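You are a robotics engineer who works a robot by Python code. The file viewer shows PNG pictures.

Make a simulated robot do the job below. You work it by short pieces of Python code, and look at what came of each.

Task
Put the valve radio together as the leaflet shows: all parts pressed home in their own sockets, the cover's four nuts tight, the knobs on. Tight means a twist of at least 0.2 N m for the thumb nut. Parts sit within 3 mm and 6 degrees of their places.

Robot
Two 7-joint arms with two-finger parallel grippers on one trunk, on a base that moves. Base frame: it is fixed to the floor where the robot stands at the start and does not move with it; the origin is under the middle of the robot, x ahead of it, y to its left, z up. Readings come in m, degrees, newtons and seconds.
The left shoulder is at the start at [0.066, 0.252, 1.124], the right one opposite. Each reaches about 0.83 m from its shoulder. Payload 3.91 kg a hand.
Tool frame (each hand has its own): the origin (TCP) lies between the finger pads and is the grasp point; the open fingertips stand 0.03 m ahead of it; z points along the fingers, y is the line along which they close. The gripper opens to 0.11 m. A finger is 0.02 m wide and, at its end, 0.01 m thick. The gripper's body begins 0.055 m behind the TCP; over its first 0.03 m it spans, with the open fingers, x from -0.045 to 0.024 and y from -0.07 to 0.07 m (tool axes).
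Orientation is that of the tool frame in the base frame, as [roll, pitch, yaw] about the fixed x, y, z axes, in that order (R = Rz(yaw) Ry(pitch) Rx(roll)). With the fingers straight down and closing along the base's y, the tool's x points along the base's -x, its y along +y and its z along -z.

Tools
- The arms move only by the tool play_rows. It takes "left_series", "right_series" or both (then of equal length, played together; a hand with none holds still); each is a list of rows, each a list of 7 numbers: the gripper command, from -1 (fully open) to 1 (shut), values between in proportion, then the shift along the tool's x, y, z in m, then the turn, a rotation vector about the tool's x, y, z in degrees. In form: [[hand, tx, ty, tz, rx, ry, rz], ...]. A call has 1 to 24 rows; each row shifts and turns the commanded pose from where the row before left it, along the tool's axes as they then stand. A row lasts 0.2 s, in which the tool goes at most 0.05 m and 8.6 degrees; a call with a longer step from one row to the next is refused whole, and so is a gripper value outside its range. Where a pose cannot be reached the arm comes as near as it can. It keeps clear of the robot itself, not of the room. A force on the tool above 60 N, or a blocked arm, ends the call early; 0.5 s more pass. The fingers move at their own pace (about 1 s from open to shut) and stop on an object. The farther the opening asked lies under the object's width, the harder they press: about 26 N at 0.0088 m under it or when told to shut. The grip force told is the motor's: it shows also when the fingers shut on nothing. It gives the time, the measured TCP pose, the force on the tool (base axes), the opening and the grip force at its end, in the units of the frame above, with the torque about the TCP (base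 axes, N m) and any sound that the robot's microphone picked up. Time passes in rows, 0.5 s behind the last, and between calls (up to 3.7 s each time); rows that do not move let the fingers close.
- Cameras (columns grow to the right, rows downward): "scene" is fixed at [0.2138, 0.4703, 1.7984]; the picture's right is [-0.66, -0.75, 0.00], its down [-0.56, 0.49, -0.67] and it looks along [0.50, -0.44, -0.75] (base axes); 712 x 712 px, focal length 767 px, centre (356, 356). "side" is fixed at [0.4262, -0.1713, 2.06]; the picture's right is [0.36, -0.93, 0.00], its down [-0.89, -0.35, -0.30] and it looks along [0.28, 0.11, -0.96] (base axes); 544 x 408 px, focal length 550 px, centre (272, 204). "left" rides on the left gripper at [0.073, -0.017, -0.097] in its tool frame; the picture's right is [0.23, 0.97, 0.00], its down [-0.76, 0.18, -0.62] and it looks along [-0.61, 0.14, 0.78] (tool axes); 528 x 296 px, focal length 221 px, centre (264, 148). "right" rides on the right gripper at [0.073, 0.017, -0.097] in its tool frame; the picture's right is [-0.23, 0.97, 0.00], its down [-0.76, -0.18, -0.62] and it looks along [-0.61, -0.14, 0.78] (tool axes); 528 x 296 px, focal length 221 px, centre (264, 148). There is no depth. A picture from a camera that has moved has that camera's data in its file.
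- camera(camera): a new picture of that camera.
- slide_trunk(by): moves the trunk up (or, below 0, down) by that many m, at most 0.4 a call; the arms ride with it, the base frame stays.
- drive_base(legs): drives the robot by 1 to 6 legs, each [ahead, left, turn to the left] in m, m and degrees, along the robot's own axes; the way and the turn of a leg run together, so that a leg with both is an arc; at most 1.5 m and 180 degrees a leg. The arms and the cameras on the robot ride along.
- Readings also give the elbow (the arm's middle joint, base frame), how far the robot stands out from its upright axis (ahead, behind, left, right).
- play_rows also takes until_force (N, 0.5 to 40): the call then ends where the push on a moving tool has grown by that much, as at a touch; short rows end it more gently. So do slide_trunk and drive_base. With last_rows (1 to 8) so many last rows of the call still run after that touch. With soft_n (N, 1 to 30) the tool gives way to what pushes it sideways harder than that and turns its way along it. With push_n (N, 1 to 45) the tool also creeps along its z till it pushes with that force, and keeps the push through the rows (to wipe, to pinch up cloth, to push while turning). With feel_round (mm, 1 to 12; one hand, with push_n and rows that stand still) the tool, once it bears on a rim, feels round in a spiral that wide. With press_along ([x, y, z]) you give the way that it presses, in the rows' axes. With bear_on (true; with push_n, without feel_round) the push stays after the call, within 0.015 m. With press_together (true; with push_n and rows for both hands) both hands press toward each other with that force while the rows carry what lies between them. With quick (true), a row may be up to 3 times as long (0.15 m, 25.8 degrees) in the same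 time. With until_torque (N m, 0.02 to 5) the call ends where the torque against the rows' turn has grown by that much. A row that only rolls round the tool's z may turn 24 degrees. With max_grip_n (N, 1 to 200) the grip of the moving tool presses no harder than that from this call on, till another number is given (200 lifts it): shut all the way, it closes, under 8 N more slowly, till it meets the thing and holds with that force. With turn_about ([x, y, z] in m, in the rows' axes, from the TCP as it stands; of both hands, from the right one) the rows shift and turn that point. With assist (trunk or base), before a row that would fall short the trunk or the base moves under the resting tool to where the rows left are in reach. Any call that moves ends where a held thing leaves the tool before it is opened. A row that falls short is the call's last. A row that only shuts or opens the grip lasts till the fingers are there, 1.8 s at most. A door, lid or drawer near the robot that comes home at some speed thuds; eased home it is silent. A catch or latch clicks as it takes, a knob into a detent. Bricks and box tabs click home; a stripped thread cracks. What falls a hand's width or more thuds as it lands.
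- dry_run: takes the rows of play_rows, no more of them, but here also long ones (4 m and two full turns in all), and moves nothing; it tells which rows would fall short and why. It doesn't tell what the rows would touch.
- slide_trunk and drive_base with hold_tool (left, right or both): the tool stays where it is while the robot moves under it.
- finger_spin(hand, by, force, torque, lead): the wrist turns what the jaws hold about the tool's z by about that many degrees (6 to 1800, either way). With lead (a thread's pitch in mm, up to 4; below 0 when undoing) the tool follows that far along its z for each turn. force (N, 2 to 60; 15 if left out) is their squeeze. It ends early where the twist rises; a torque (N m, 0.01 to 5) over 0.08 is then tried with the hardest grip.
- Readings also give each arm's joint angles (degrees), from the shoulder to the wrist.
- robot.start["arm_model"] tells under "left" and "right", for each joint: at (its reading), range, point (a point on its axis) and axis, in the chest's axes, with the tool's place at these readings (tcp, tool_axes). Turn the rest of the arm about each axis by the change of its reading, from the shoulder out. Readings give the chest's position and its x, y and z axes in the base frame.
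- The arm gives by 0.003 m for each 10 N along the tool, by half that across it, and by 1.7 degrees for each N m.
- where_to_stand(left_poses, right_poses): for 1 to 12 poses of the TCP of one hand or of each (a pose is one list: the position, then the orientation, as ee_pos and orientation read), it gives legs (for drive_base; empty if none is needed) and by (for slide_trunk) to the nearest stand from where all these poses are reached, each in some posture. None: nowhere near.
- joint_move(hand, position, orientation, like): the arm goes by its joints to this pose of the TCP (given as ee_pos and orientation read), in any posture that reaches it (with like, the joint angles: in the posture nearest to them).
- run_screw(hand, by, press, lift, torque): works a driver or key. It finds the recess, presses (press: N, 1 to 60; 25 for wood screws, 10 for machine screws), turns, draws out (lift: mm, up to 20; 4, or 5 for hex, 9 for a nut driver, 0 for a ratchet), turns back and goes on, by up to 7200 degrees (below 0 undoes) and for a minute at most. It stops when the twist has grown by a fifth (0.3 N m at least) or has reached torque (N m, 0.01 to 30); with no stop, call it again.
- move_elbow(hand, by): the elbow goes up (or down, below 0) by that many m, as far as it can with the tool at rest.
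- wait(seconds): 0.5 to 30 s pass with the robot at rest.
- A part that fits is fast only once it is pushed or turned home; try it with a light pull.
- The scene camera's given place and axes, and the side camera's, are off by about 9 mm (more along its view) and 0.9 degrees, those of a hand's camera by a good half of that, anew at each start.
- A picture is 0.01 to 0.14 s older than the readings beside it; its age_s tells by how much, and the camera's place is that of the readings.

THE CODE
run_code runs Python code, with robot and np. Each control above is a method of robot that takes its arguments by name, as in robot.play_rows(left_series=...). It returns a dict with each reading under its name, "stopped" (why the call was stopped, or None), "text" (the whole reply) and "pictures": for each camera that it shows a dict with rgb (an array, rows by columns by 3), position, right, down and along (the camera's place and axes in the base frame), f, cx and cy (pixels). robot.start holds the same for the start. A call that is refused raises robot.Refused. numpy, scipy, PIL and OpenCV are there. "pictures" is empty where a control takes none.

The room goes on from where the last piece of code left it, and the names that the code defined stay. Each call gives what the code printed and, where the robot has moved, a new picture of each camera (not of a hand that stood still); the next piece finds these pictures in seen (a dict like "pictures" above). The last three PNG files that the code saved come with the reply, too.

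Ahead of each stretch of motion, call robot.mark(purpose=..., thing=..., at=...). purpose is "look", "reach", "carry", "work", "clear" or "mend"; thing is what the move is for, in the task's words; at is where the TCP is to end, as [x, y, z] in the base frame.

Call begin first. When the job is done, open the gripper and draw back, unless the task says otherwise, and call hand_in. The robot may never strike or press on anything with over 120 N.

Request:
begin()

```text
The code runs in /workdir/runs/start0.
t: 0.0
left_ee_pos: [0.3478, 0.1108, 1.2037]
left_orientation: [179.9, -0.1, -179.9]
left_wrist_force: [-0.5, 0.4, -0.4]
left_moment: [0.03, -0.01, 0.03]
left_gripper_width: 0.1101
left_finger_force: 0.0
left_joint angles: [149.0, 31.3, -75.0, 110.7, 127.6, -107.1, 88.9]
left_elbow: [0.3187, 0.4008, 1.284]
right_ee_pos: [0.2657, -0.1379, 1.1567]
right_orientation: [179.9, 0.1, 180.0]
right_wrist_force: [-0.9, -0.2, 0.4]
right_moment: [0.0, -0.02, -0.04]
right_gripper_width: 0.1099
right_finger_force: 0.1
right_joint angles: [128.1, 28.6, -49.3, 131.6, -49.8, 115.2, -64.3]
right_elbow: [0.3598, -0.3894, 1.1983]
trunk travel left (down, up): [-0.388, 0.126]
robot x, y, heading: [0.0015, 0.004, -0.0]
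stands out: [0.439, 0.295, 0.468, 0.467]
chest position: [0.048, -0.0003, 1.1332]
chest axes: [[0.8838, 0.0, -0.4678], [0.0, 1.0, 0.0], [0.4678, 0.0, 0.8838]]
at 0 s; pictures: scene, right, left, side
```

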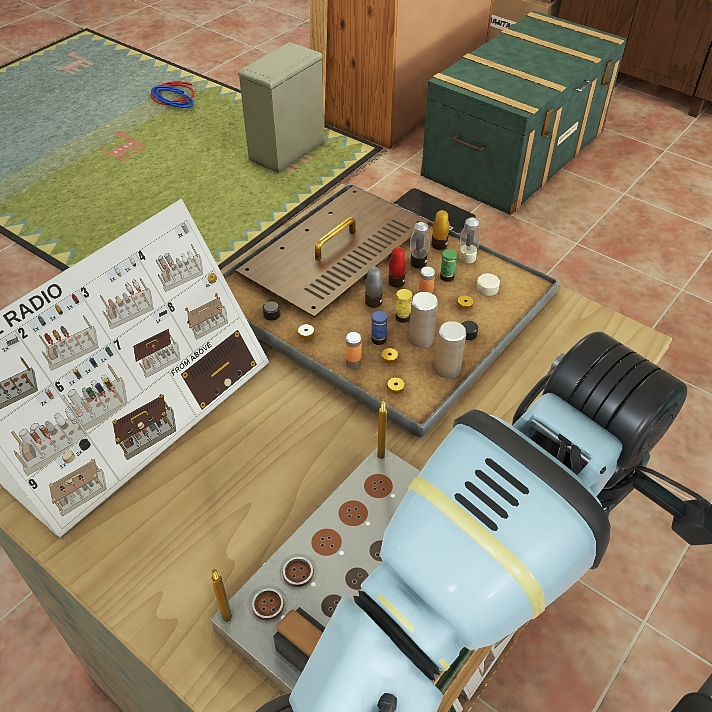

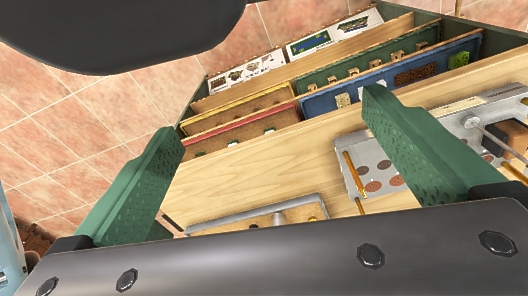

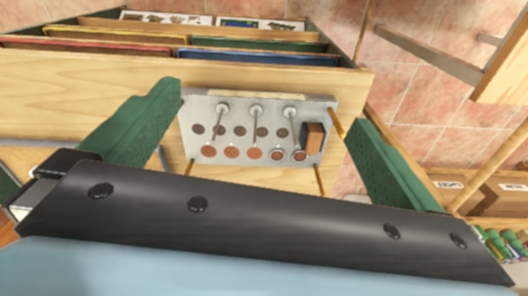

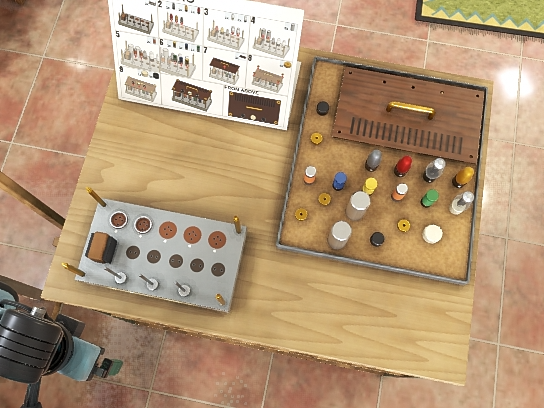

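```python
from PIL import Image
import cv2, os
print(robot.start.keys())
print(robot.start['text'] if 'text' in robot.start else '')
P=robot.start['pictures']
for k,v in P.items():
    print(k, {a:(b if a!='rgb' else b.shape) for a,b in v.items()})
def crop(p,x0,y0,x1,y1,s,name):
    im=p['rgb'][y0:y1,x0:x1]
    im=cv2.resize(im,None,fx=s,fy=s,interpolation=cv2.INTER_CUBIC)
    Image.fromarray(im).save(name)
crop(P['scene'],0,190,280,545,4,'a.png')
crop(P['side'],100,0,310,135,6,'b.png')
crop(P['side'],270,45,500,290,5,'c.png')
print(robot.start['arm_model'])
```

```text
dict_keys(['stopped', 'text', 't', 'left_ee_pos', 'left_orientation', 'left_wrist_force', 'left_moment', 'left_gripper_width', 'left_finger_force', 'left_joint angles', 'left_elbow', 'right_ee_pos', 'right_orientation', 'right_wrist_force', 'right_moment', 'right_gripper_width', 'right_finger_force', 'right_joint angles', 'right_elbow', 'trunk travel left (down, up)', 'robot x, y, heading', 'stands out', 'chest position', 'chest axes', 'pictures', 'arm_model'])
t: 0.0
left_ee_pos: [0.3478, 0.1108, 1.2037]
left_orientation: [179.9, -0.1, -179.9]
left_wrist_force: [-0.5, 0.4, -0.4]
left_moment: [0.03, -0.01, 0.03]
left_gripper_width: 0.1101
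left_finger_force: 0.0
left_joint angles: [149.0, 31.3, -75.0, 110.7, 127.6, -107.1, 88.9]
left_elbow: [0.3187, 0.4008, 1.284]
right_ee_pos: [0.2657, -0.1379, 1.1567]
right_orientation: [179.9, 0.1, 180.0]
right_wrist_force: [-0.9, -0.2, 0.4]
right_moment: [0.0, -0.02, -0.04]
right_gripper_width: 0.1099
right_finger_force: 0.1
right_joint angles: [128.1, 28.6, -49.3, 131.6, -49.8, 115.2, -64.3]
right_elbow: [0.3598, -0.3894, 1.1983]
trunk travel left (down, up): [-0.388, 0.126]
robot x, y, heading: [0.0015, 0.004, -0.0]
stands out: [0.439, 0.295, 0.468, 0.467]
chest position: [0.048, -0.0003, 1.1332]
chest axes: [[0.8838, 0.0, -0.4678], [0.0, 1.0, 0.0], [0.4678, 0.0, 0.8838]]
scene {'position': array([0.2138, 0.4703, 1.7984]), 'right': array([-0.6569, -0.754 ,  0.    ]), 'down': array([-0.5631,  0.4906, -0.6651]), 'along': array([ 0.5014, -0.4369, -0.7468]), 'f': 767.2, 'cx': 356.0, 'cy': 356.0, 'age_s': 0.114, 'rgb': (712, 712, 3)}
right {'position': array([ 0.1919, -0.1212,  1.2516]), 'right': array([0.2293, 0.9734, 0.0012]), 'down': array([ 0.7606, -0.1798,  0.6238]), 'along': array([ 0.6074, -0.1421, -0.7816]), 'f': 221.1, 'cx': 264.0, 'cy': 148.0, 'age_s': 0.023, 'rgb': (296, 528, 3)}
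left {'position': array([0.2755, 0.0951, 1.301 ]), 'right': array([-0.2262,  0.9741, -0.0014]), 'down': array([0.7624, 0.1779, 0.6221]), 'along': array([ 0.6062,  0.1397, -0.7829]), 'f': 221.1, 'cx': 264.0, 'cy': 148.0, 'age_s': 0.041, 'rgb': (296, 528, 3)}
side {'position': array([ 0.4262, -0.1713,  2.06  ]), 'right': array([ 0.3619, -0.9322,  0.    ]), 'down': array([-0.8904, -0.3456, -0.2963]), 'along': array([ 0.2762,  0.1072, -0.9551]), 'f': 550.0, 'cx': 272.0, 'cy': 204.0, 'age_s': 0.071, 'rgb': (408, 544, 3)}
{'left': {'at': [149.01, 31.32, -74.98, 110.69, 127.62, -107.08, 88.93], 'range': [[-66.0, 170.0], [-23.0, 147.0], [-147.0, 147.0], [2.0, 144.0], [-164.0, 164.0], [-115.0, 115.0], [-172.0, 172.0]], 'point': [[0.02, 0.182, 0.0], [0.02, 0.252, 0.0], [0.0639, 0.3039, 0.0731], [0.1675, 0.4002, 0.2606], [0.1683, 0.3121, 0.3136], [0.1429, 0.1125, 0.3697], [0.1686, 0.1125, 0.3211]], 'axis': [[0.0, -1.0, 0.0], [-0.8573, 0.0, 0.5149], [-0.4399, -0.5198, -0.7324], [0.8973, -0.2214, -0.3818], [0.1215, 0.9555, -0.2687], [-0.8838, -0.0191, -0.4674], [-0.4675, 0.0007, 0.884]], 'slides': [False, False, False, False, False, False, False], 'tcp': [0.2317, 0.1124, 0.2018], 'tool_axes': [[-0.884, -0.0004, -0.4675], [0.0, 1.0, -0.0008], [0.4675, -0.0007, -0.884]]}, 'right': {'at': [128.13, 28.58, -49.29, 131.57, -49.78, 115.16, -64.33], 'range': [[-66.0, 170.0], [-23.0, 147.0], [-147.0, 147.0], [2.0, 144.0], [-164.0, 164.0], [-115.0, 115.0], [-172.0, 172.0]], 'point': [[0.02, -0.182, 0.0], [0.02, -0.252, 0.0], [0.089, -0.2998, 0.0541], [0.2464, -0.3913, 0.2025], [0.2058, -0.3086, 0.2482], [0.0918, -0.1382, 0.2883], [0.1175, -0.1382, 0.2397]], 'axis': [[0.0, -1.0, 0.0], [0.6174, 0.0, -0.7866], [0.6908, -0.4785, 0.5422], [-0.7135, -0.5727, 0.4036], [-0.5461, 0.8155, 0.1917], [-0.7959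, -0.4337, -0.4225], [0.4688, 0.0002, -0.8833]], 'slides': [False, False, False, False, False, False, False], 'tcp': [0.1808, -0.1382, 0.1204], 'tool_axes': [[-0.8833, -0.0006, -0.4688], [-0.0007, 1.0, -0.0001], [0.4688, 0.0002, -0.8833]]}}
at 0 s; pictures: a.png, b.png, c.png
```

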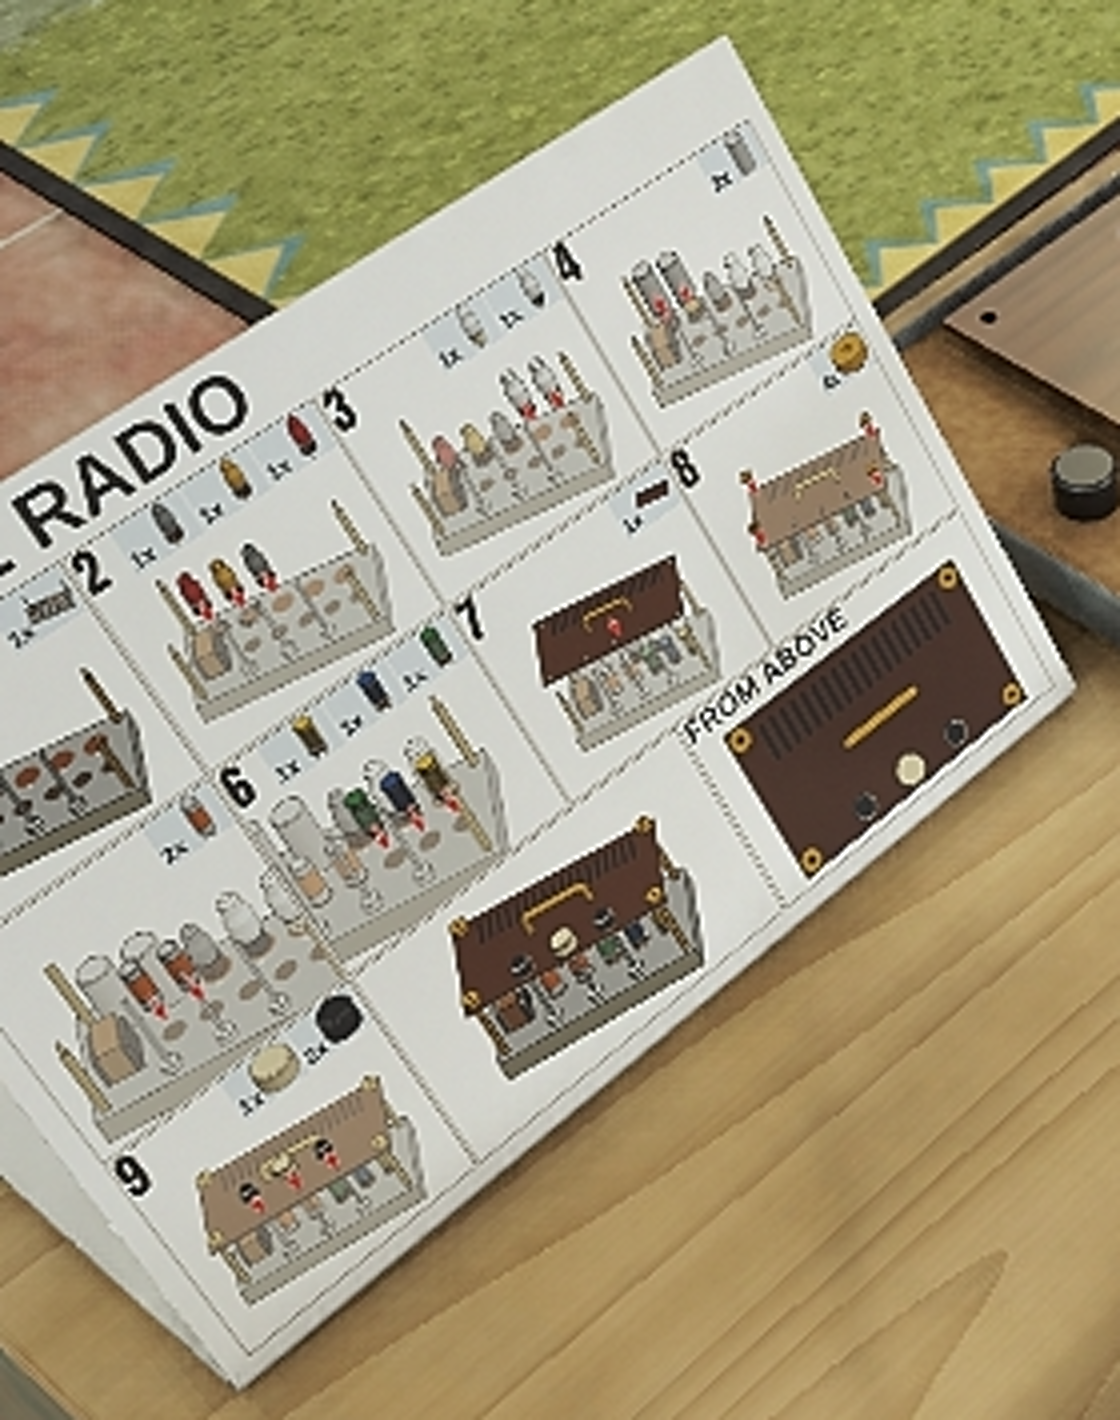

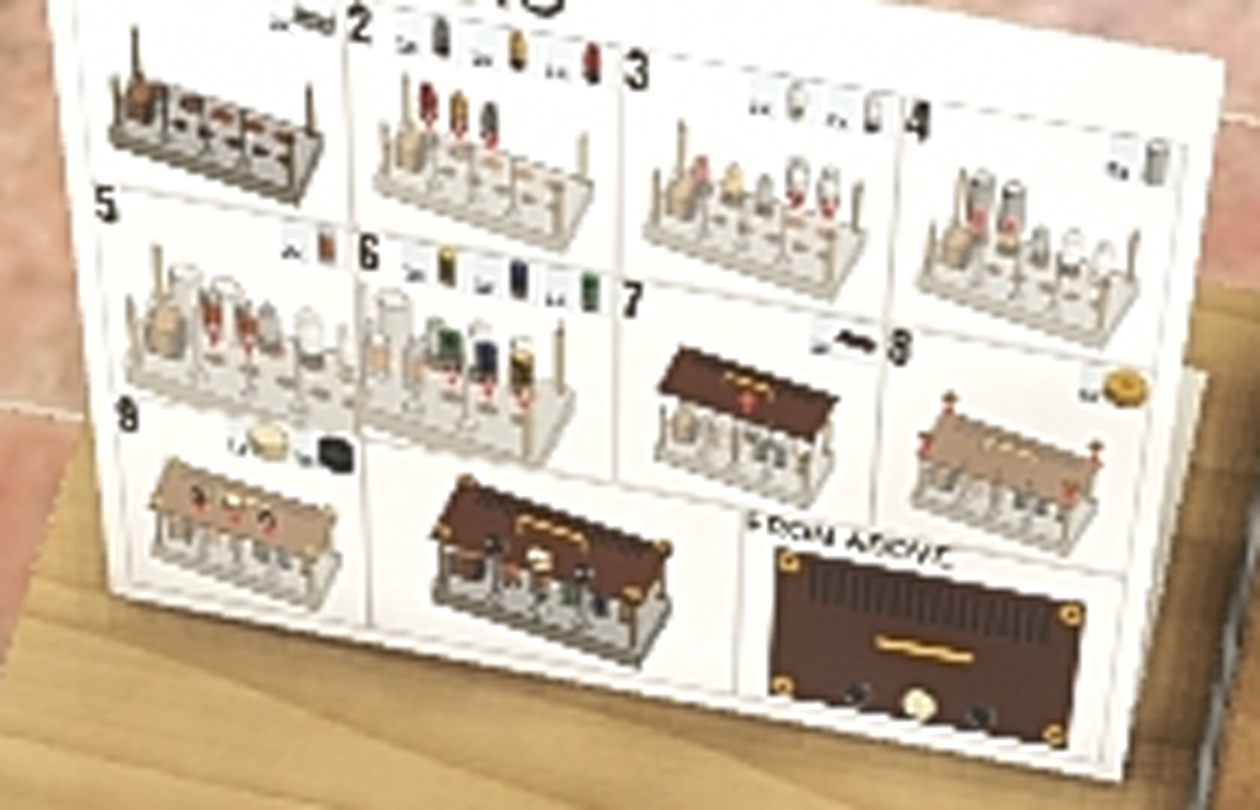

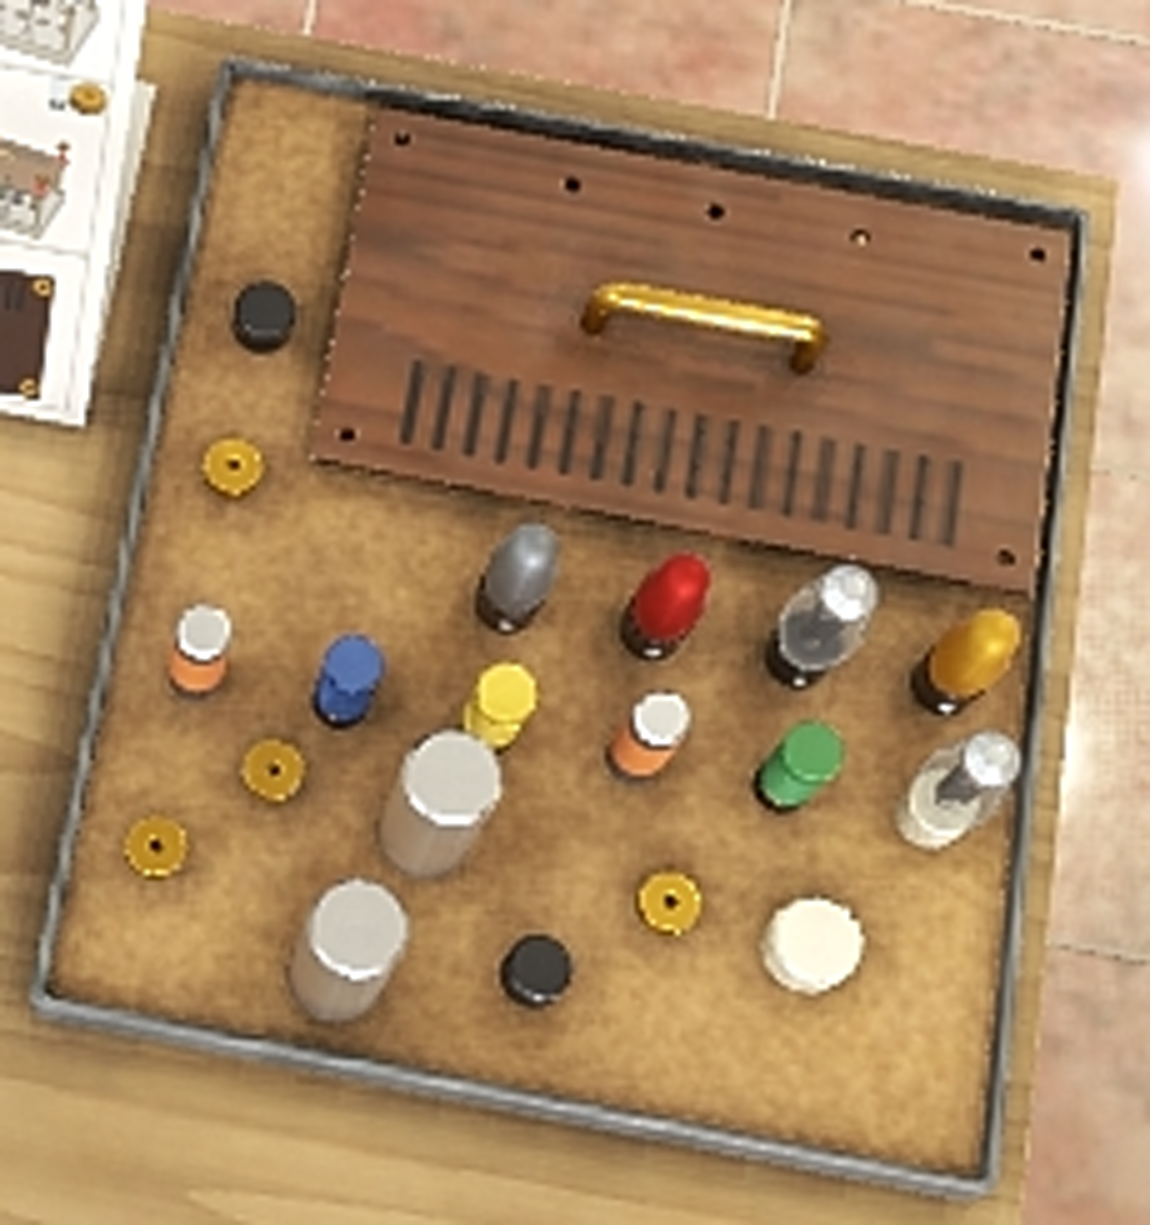

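```python
def grab(cam,n=6):
    ims=[]
    for i in range(n):
        r=robot.camera(camera=cam)
        p=r['pictures'][cam]
        ims.append(p['rgb'].astype(np.float32))
    p=dict(p); p['rgb']=np.clip(np.mean(ims,0)+0.5,0,255).astype(np.uint8)
    p['t']=r.get('t')
    return p
S0=grab('scene',8); D0=grab('side',8)
print(S0['t'],D0['t'])
def crop(p,x0,y0,x1,y1,s,name,ticks=True,interp=cv2.INTER_CUBIC):
    im=p['rgb'][y0:y1,x0:x1]
    im=cv2.resize(im,None,fx=s,fy=s,interpolation=interp).copy()
    if ticks:
        st=10 if s>=5 else 20
        for x in range((x0//st+1)*st,x1,st):
            X=int((x-x0)*s); cv2.line(im,(X,0),(X,8),(255,0,255),1); cv2.putText(im,str(x),(X-12,20),0,0.38,(255,0,255),1)
        for y in range((y0//st+1)*st,y1,st):
            Y=int((y-y0)*s); cv2.line(im,(0,Y),(8,Y),(255,0,255),1); cv2.putText(im,str(y),(10,Y+4),0,0.38,(255,0,255),1)
    Image.fromarray(im).save(name)
crop(S0,20,240,220,400,7,'a.png')
crop(S0,0,350,200,520,7,'b.png')
crop(D0,50,175,260,325,7,'c.png')
```

```text
None None
at 0 s; pictures: a.png, b.png, c.png
```

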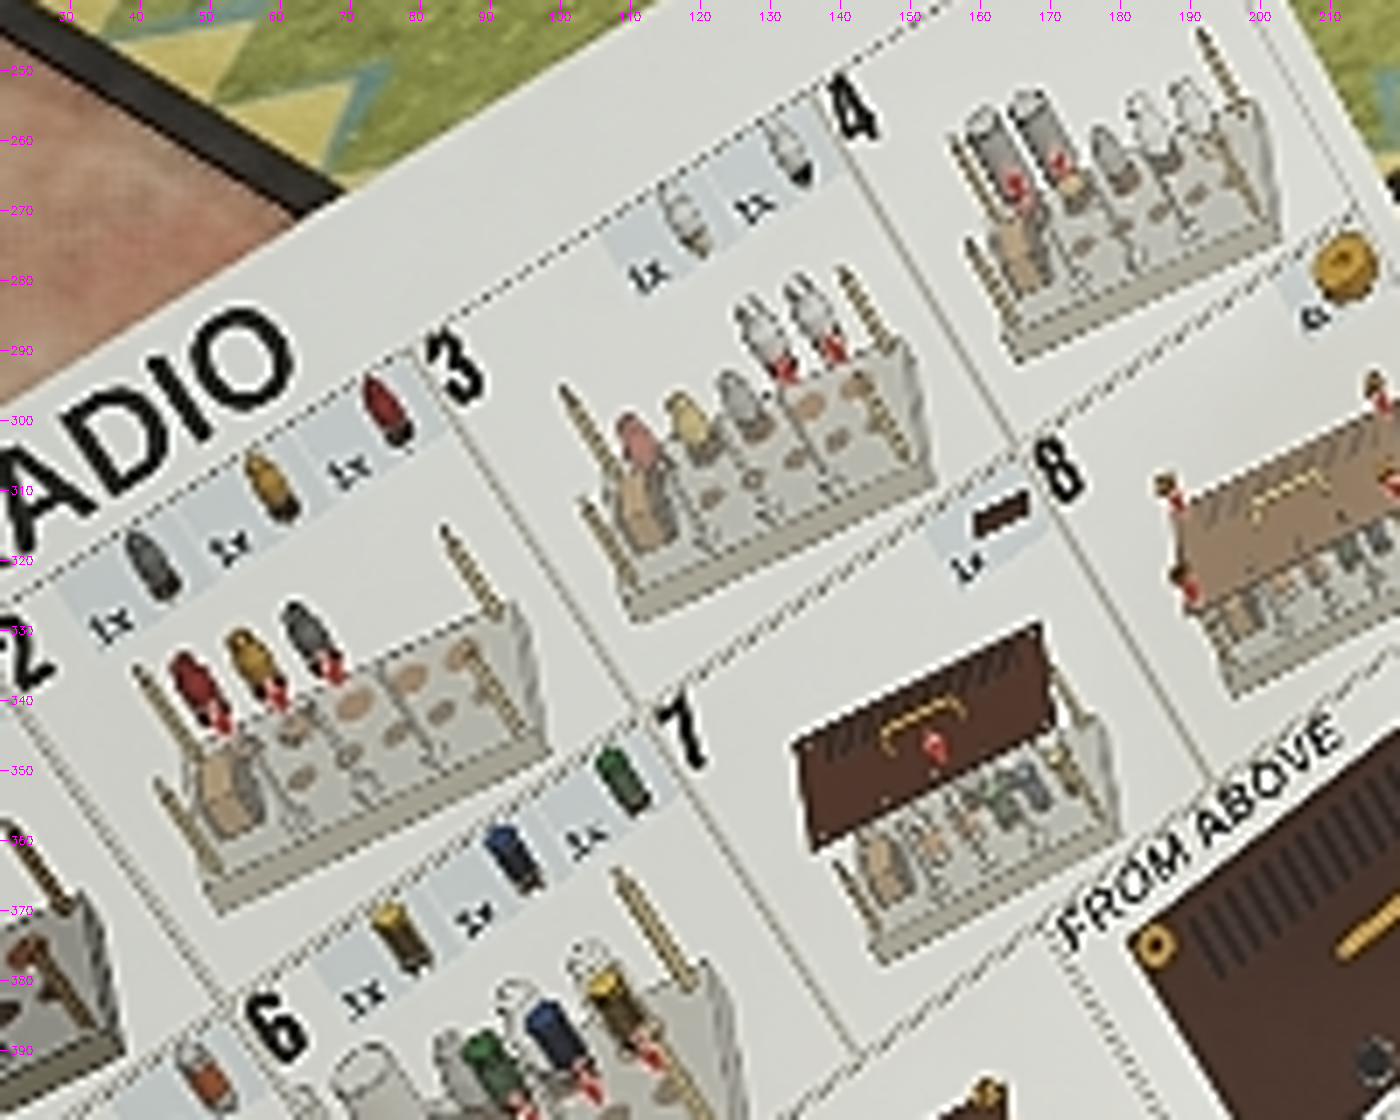

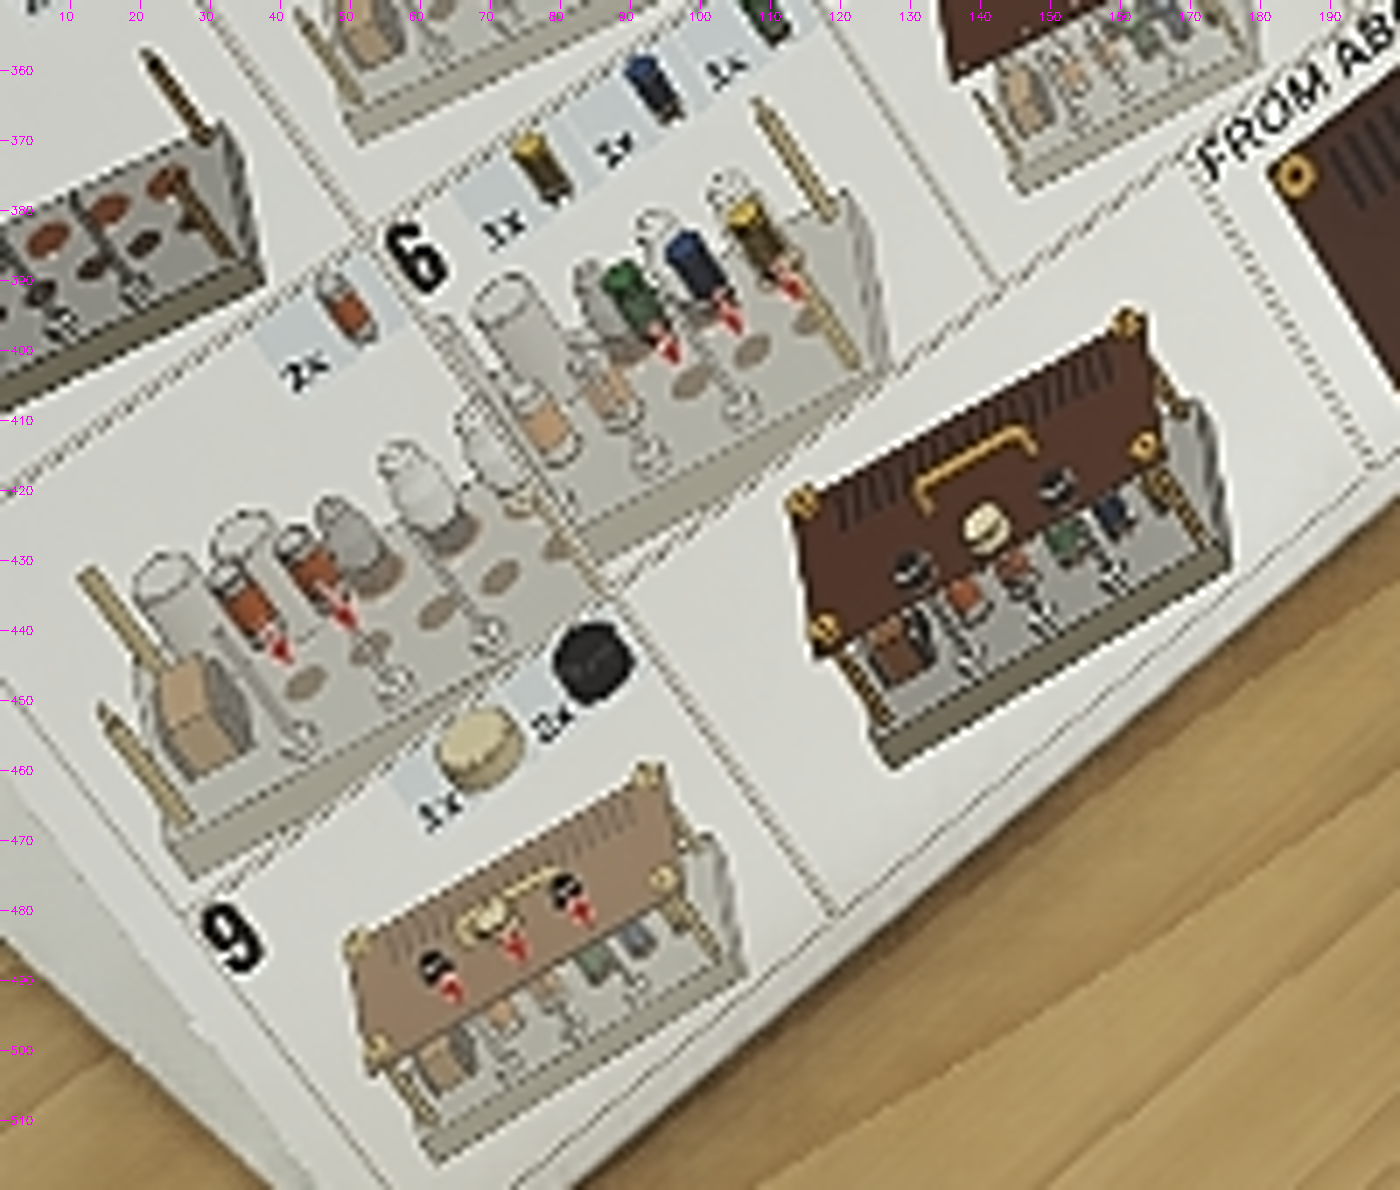

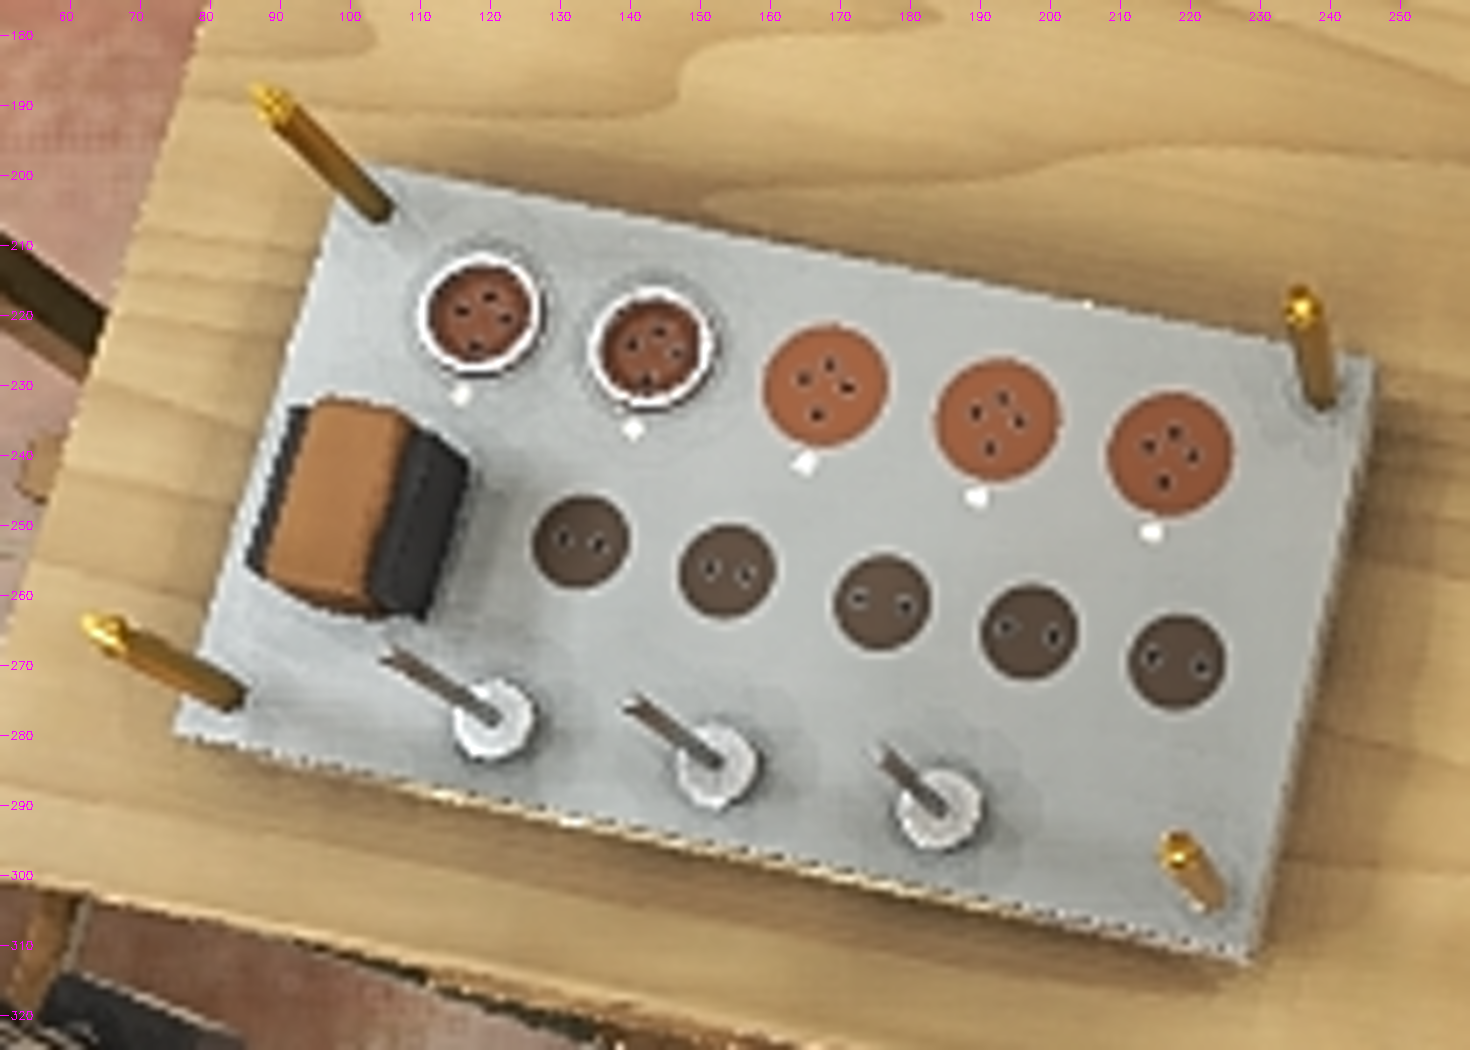

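```python
crop(S0,330,195,510,400,7,'a.png')
crop(S0,195,390,430,680,5,'b.png')
crop(D0,285,135,485,265,7,'c.png')
```

```text
at 0 s; pictures: a.png, b.png, c.png
```

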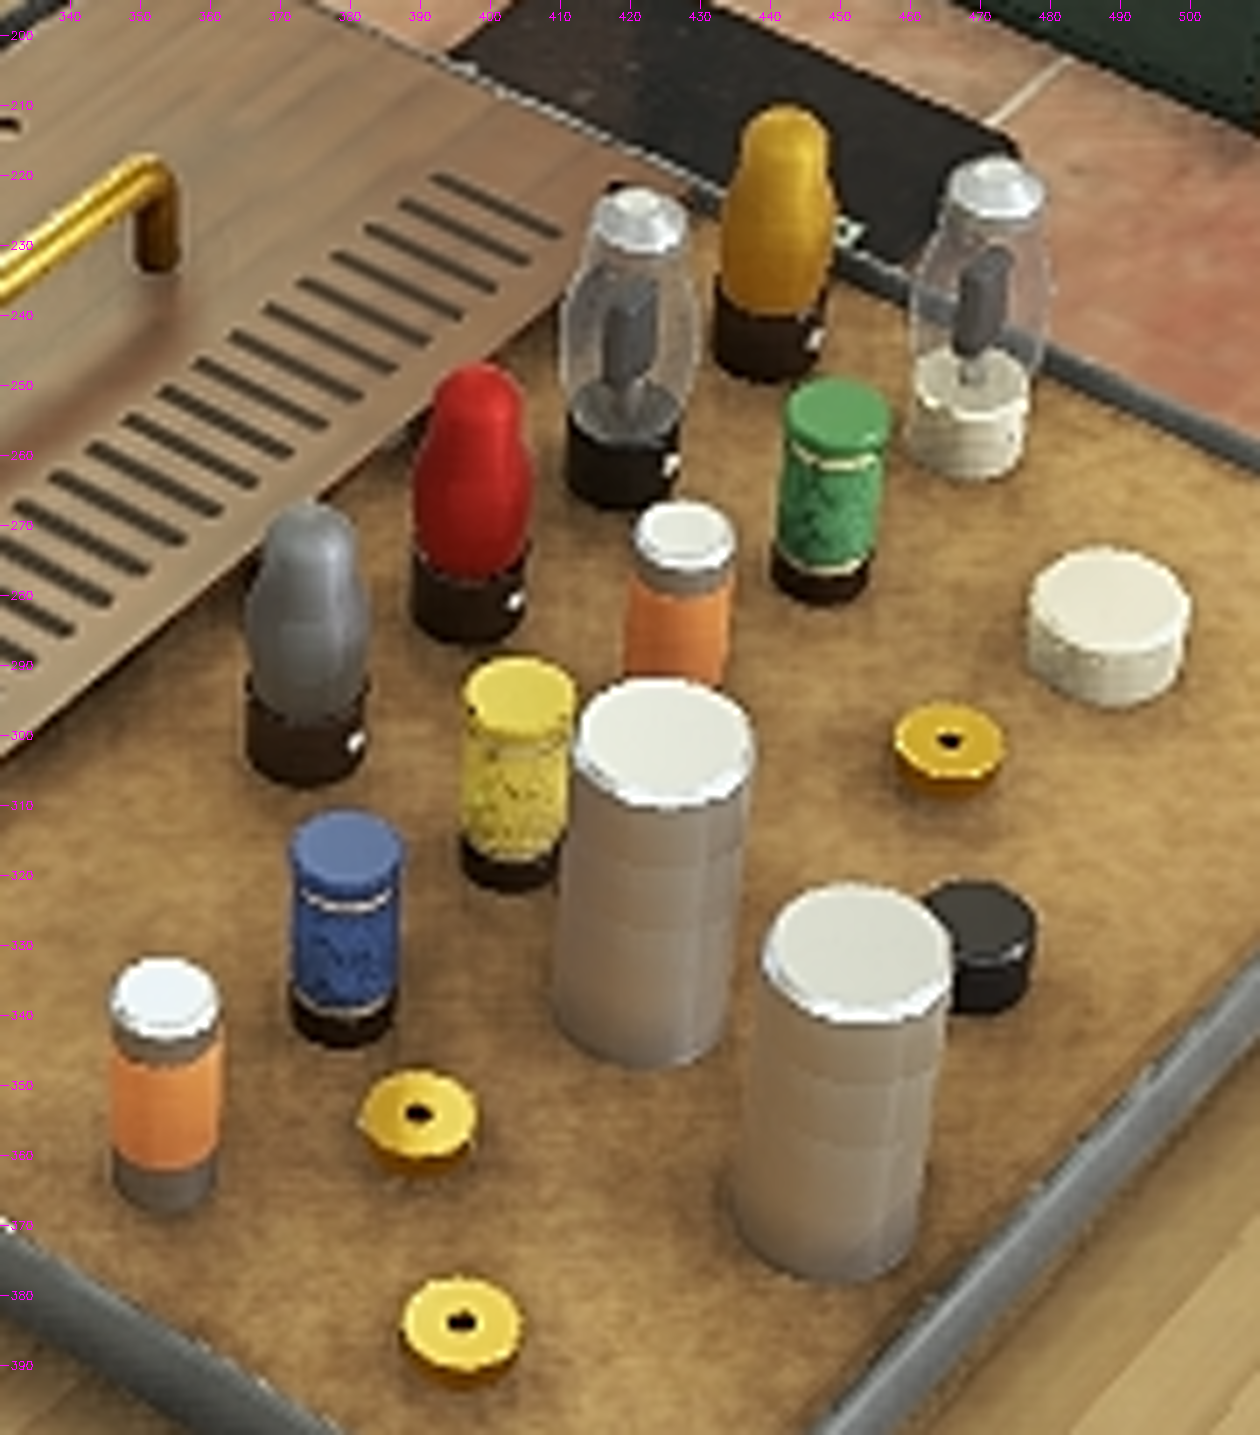

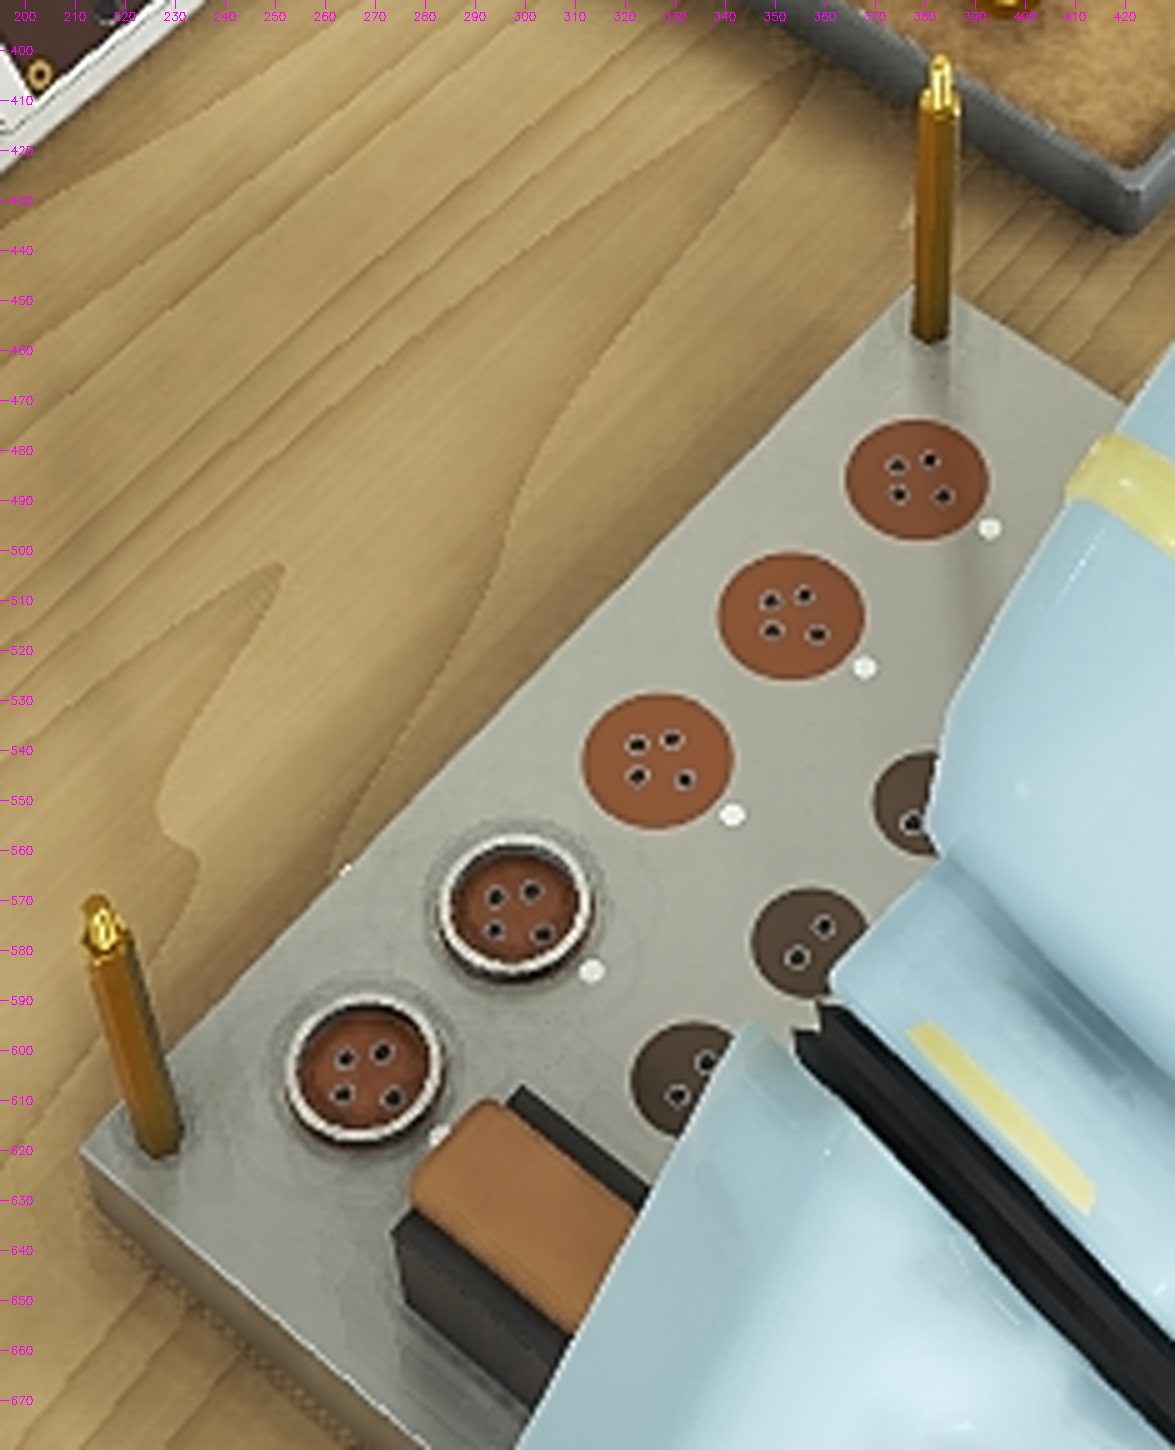

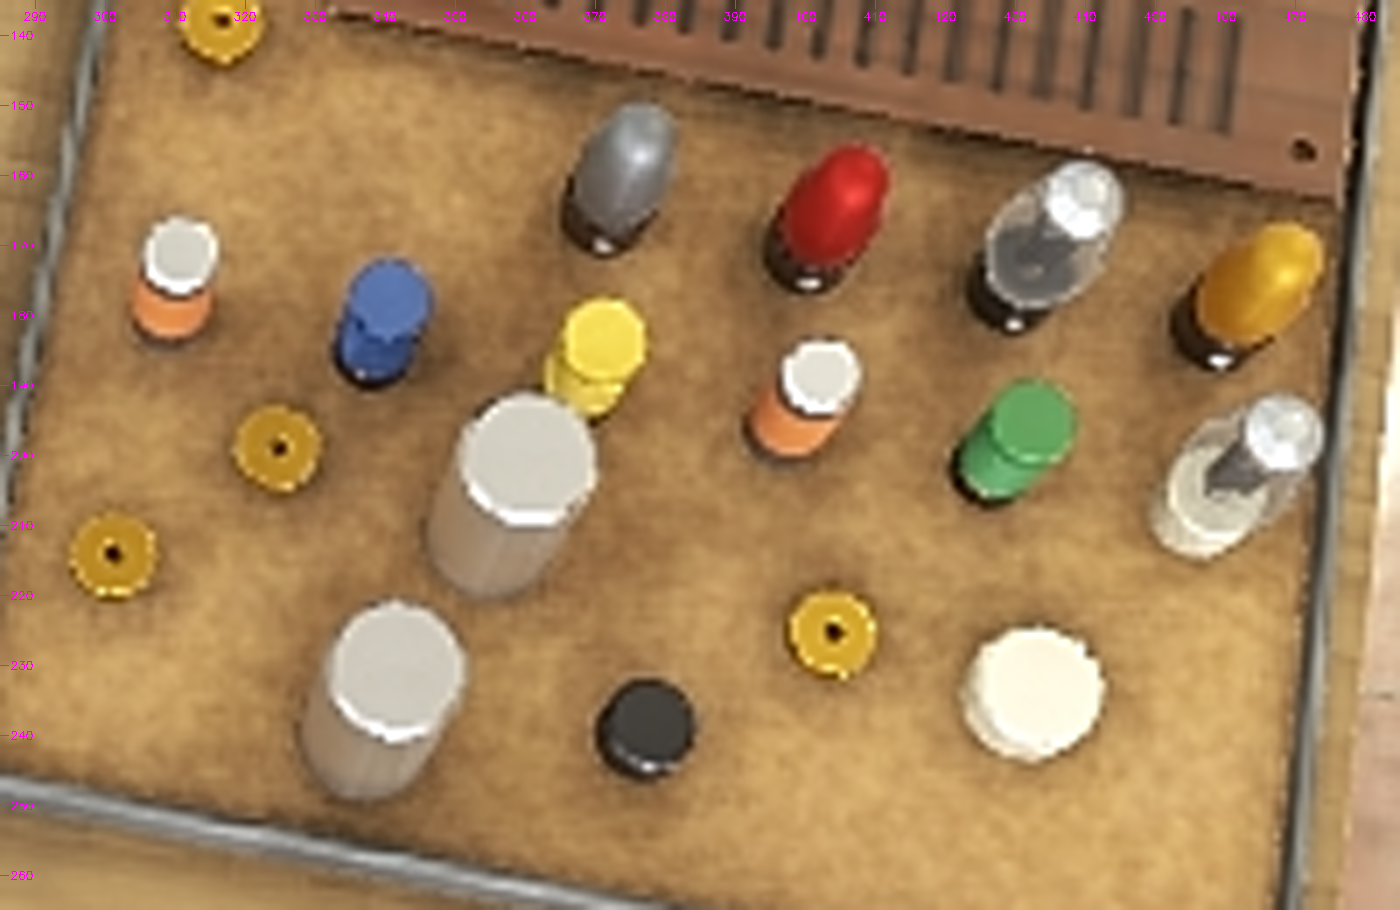

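```python
from scipy.spatial.transform import Rotation as Rot
from scipy.optimize import least_squares
from scipy.ndimage import map_coordinates, gaussian_filter
np.set_printoptions(precision=4,suppress=True,linewidth=160)
L0=grab('left',6); R0=grab('right',6)
def ray(p,uv):
    d=np.array(p['along'])+(uv[0]-p['cx'])/p['f']*np.array(p['right'])+(uv[1]-p['cy'])/p['f']*np.array(p['down'])
    return np.array(p['position']),d/np.linalg.norm(d)
def proj(p,X):
    d=np.asarray(X)-np.array(p['position'])
    z=d@np.array(p['along'])
    return np.stack([p['cx']+p['f']*(d@np.array(p['right']))/z,p['cy']+p['f']*(d@np.array(p['down']))/z],-1)
def tri(obs):
    A=np.zeros((3,3));b=np.zeros(3)
    for p,uv in obs:
        o,d=ray(p,uv);M=np.eye(3)-np.outer(d,d);A+=M;b+=M@o
    X=np.linalg.solve(A,b)
    return X,[proj(p,X)-np.array(uv) for p,uv in obs]
def onz(p,uv,z):
    o,d=ray(p,uv);return o+d*(z-o[2])/d[2]
def c2(x0,y0,s): return lambda X,Y:(x0+X/s,y0+Y/s)
sa=c2(330,195,7); sb=c2(195,390,5); dc=c2(285,135,7); dch=c2(50,175,7)
pts={
'V5':(sb(917,480),dch(1171,454)),'V4':(sb(791,616),dch(998,420)),'V3':(sb(658,761),dch(826,385)),
'd5':(sb(989,528),dch(1152,532)),'d4':(sb(865,667),dch(977,497)),'d3':(sb(732,815),dch(805,462)),'d2':(sb(592,971),dch(633,428)),
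'ring2':(sb(516,905),dch(651,346)),'ring1':(sb(365,1070),dch(480,313)),
'C2':(sb(810,942),dch(728,571)),
'postFR':(sb(940,62),dch(1299,296)),'postFL':(sb(97,903),dch(260,95)),
'cornerFL':(sb(80,1152),dch(352,160)),
'nutA':(sa(461,1322),dc(113,553)),'nutB':(sa(419,1113),dc(279,447)),'nutC':(sa(950,741),dc(834,632)),
'can1':(sa(857,952),dc(396,669)),'can2':(sa(663,742),dc(528,458)),
'capA':(sa(164,997),dc(180,255)),'capB':(sa(685,537),dc(821,375)),
'blue':(sa(347,848),dc(390,299)),'yellow':(sa(520,692),dc(605,339)),'green':(sa(837,410),dc(1034,421)),
'cream':(sa(1110,600),dc(1039,688)),'blackA':(sa(977,922),dc(650,722)),
'greydot':(sa(356,742),dc(603,245)),'reddot':(sa(516,601),dc(808,282)),'clrdot':(sa(672,464),dc(1015,324)),'ambdot':(sa(815,340),dc(1219,360)),
'clrtop':(sa(640,210),dc(1087,195)),'whttop':(sa(998,178),dc(1286,428)),
}
for k,(a,b) in pts.items():
    X,e=tri([(S0,a),(D0,b)]);print(k,X,np.round(e,1).ravel())
crop(L0,160,70,360,200,7,'a.png')
crop(R0,170,90,528,250,4,'b.png')
crop(S0,220,175,440,345,6,'c.png')
```

```text
V5 [0.6515 0.0501 0.8347] [-2.4 -1.3  0.1  1.8]
V4 [0.6416 0.1073 0.8346] [-2.4 -1.3  0.1  1.7]
V3 [0.6319 0.1648 0.834 ] [-2.6 -1.5  0.1  1.8]
d5 [0.6253 0.0456 0.8357] [-2.3 -1.3  0.   1.7]
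d4 [0.6151 0.103  0.8363] [-2.5 -1.4  0.   1.8]
d3 [0.6056 0.1602 0.835 ] [-2.6 -1.5  0.   1.8]
d2 [0.5958 0.2174 0.8346] [-2.7 -1.5  0.1  1.8]
ring2 [0.6222 0.2222 0.839 ] [-2.7 -1.6  0.1  1.9]
ring1 [0.6124 0.2801 0.8374] [-2.8 -1.6  0.1  1.9]
C2 [0.5637 0.1684 0.8351] [-2.7 -1.5  0.   1.9]
postFR [0.6871 0.0107 0.9637] [-1.3 -0.7  0.1  1. ]
postFL [0.6329 0.3269 0.9614] [-1.3 -0.7  0.1  0.9]
cornerFL [0.6468 0.3471 0.8279] [-2.6 -1.5  0.1  1.7]
nutA [ 0.7812 -0.1067  0.8263] [-2.  -1.1  0.1  1.6]
nutB [ 0.8373 -0.1456  0.8238] [-1.7 -1.   0.1  1.5]
nutC [ 0.8436 -0.3393  0.8218] [-1.8 -1.   0.1  1.6]
can1 [ 0.7563 -0.2051  0.9034] [-1.5 -0.8  0.1  1.3]
can2 [ 0.8368 -0.2216  0.9013] [-1.5 -0.9  0.1  1.4]
capA [ 0.8719 -0.0941  0.8733] [-1.5 -0.9  0.1  1.3]
capB [ 0.9093 -0.3032  0.8695] [-1.6 -0.9  0.1  1.5]
blue [ 0.8842 -0.1634  0.8679] [-1.6 -0.9  0.1  1.4]
yellow [ 0.8969 -0.2337  0.867 ] [-1.5 -0.9  0.1  1.4]
green [ 0.9219 -0.3732  0.8641] [-1.4 -0.8  0.1  1.3]
cream [ 0.8492 -0.4072  0.826 ] [-1.4 -0.7  0.1  1.3]
blackA [ 0.7898 -0.2912  0.829 ] [-2.  -1.   0.1  1.7]
greydot [ 0.9479 -0.2252  0.8182] [-1.8 -1.1  0.1  1.6]
reddot [ 0.961  -0.2951  0.8166] [-1.8 -1.1  0.1  1.7]
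clrdot [ 0.9724 -0.3655  0.8168] [-1.6 -0.9  0.1  1.5]
ambdot [ 0.9855 -0.4346  0.8147] [-1.7 -1.   0.1  1.7]
clrtop [ 0.9884 -0.3621  0.897 ] [-1.4 -0.9  0.1  1.4]
whttop [ 0.9345 -0.4428  0.8977] [-1.4 -0.8  0.1  1.4]
at 0 s; pictures: a.png, b.png, c.png
```

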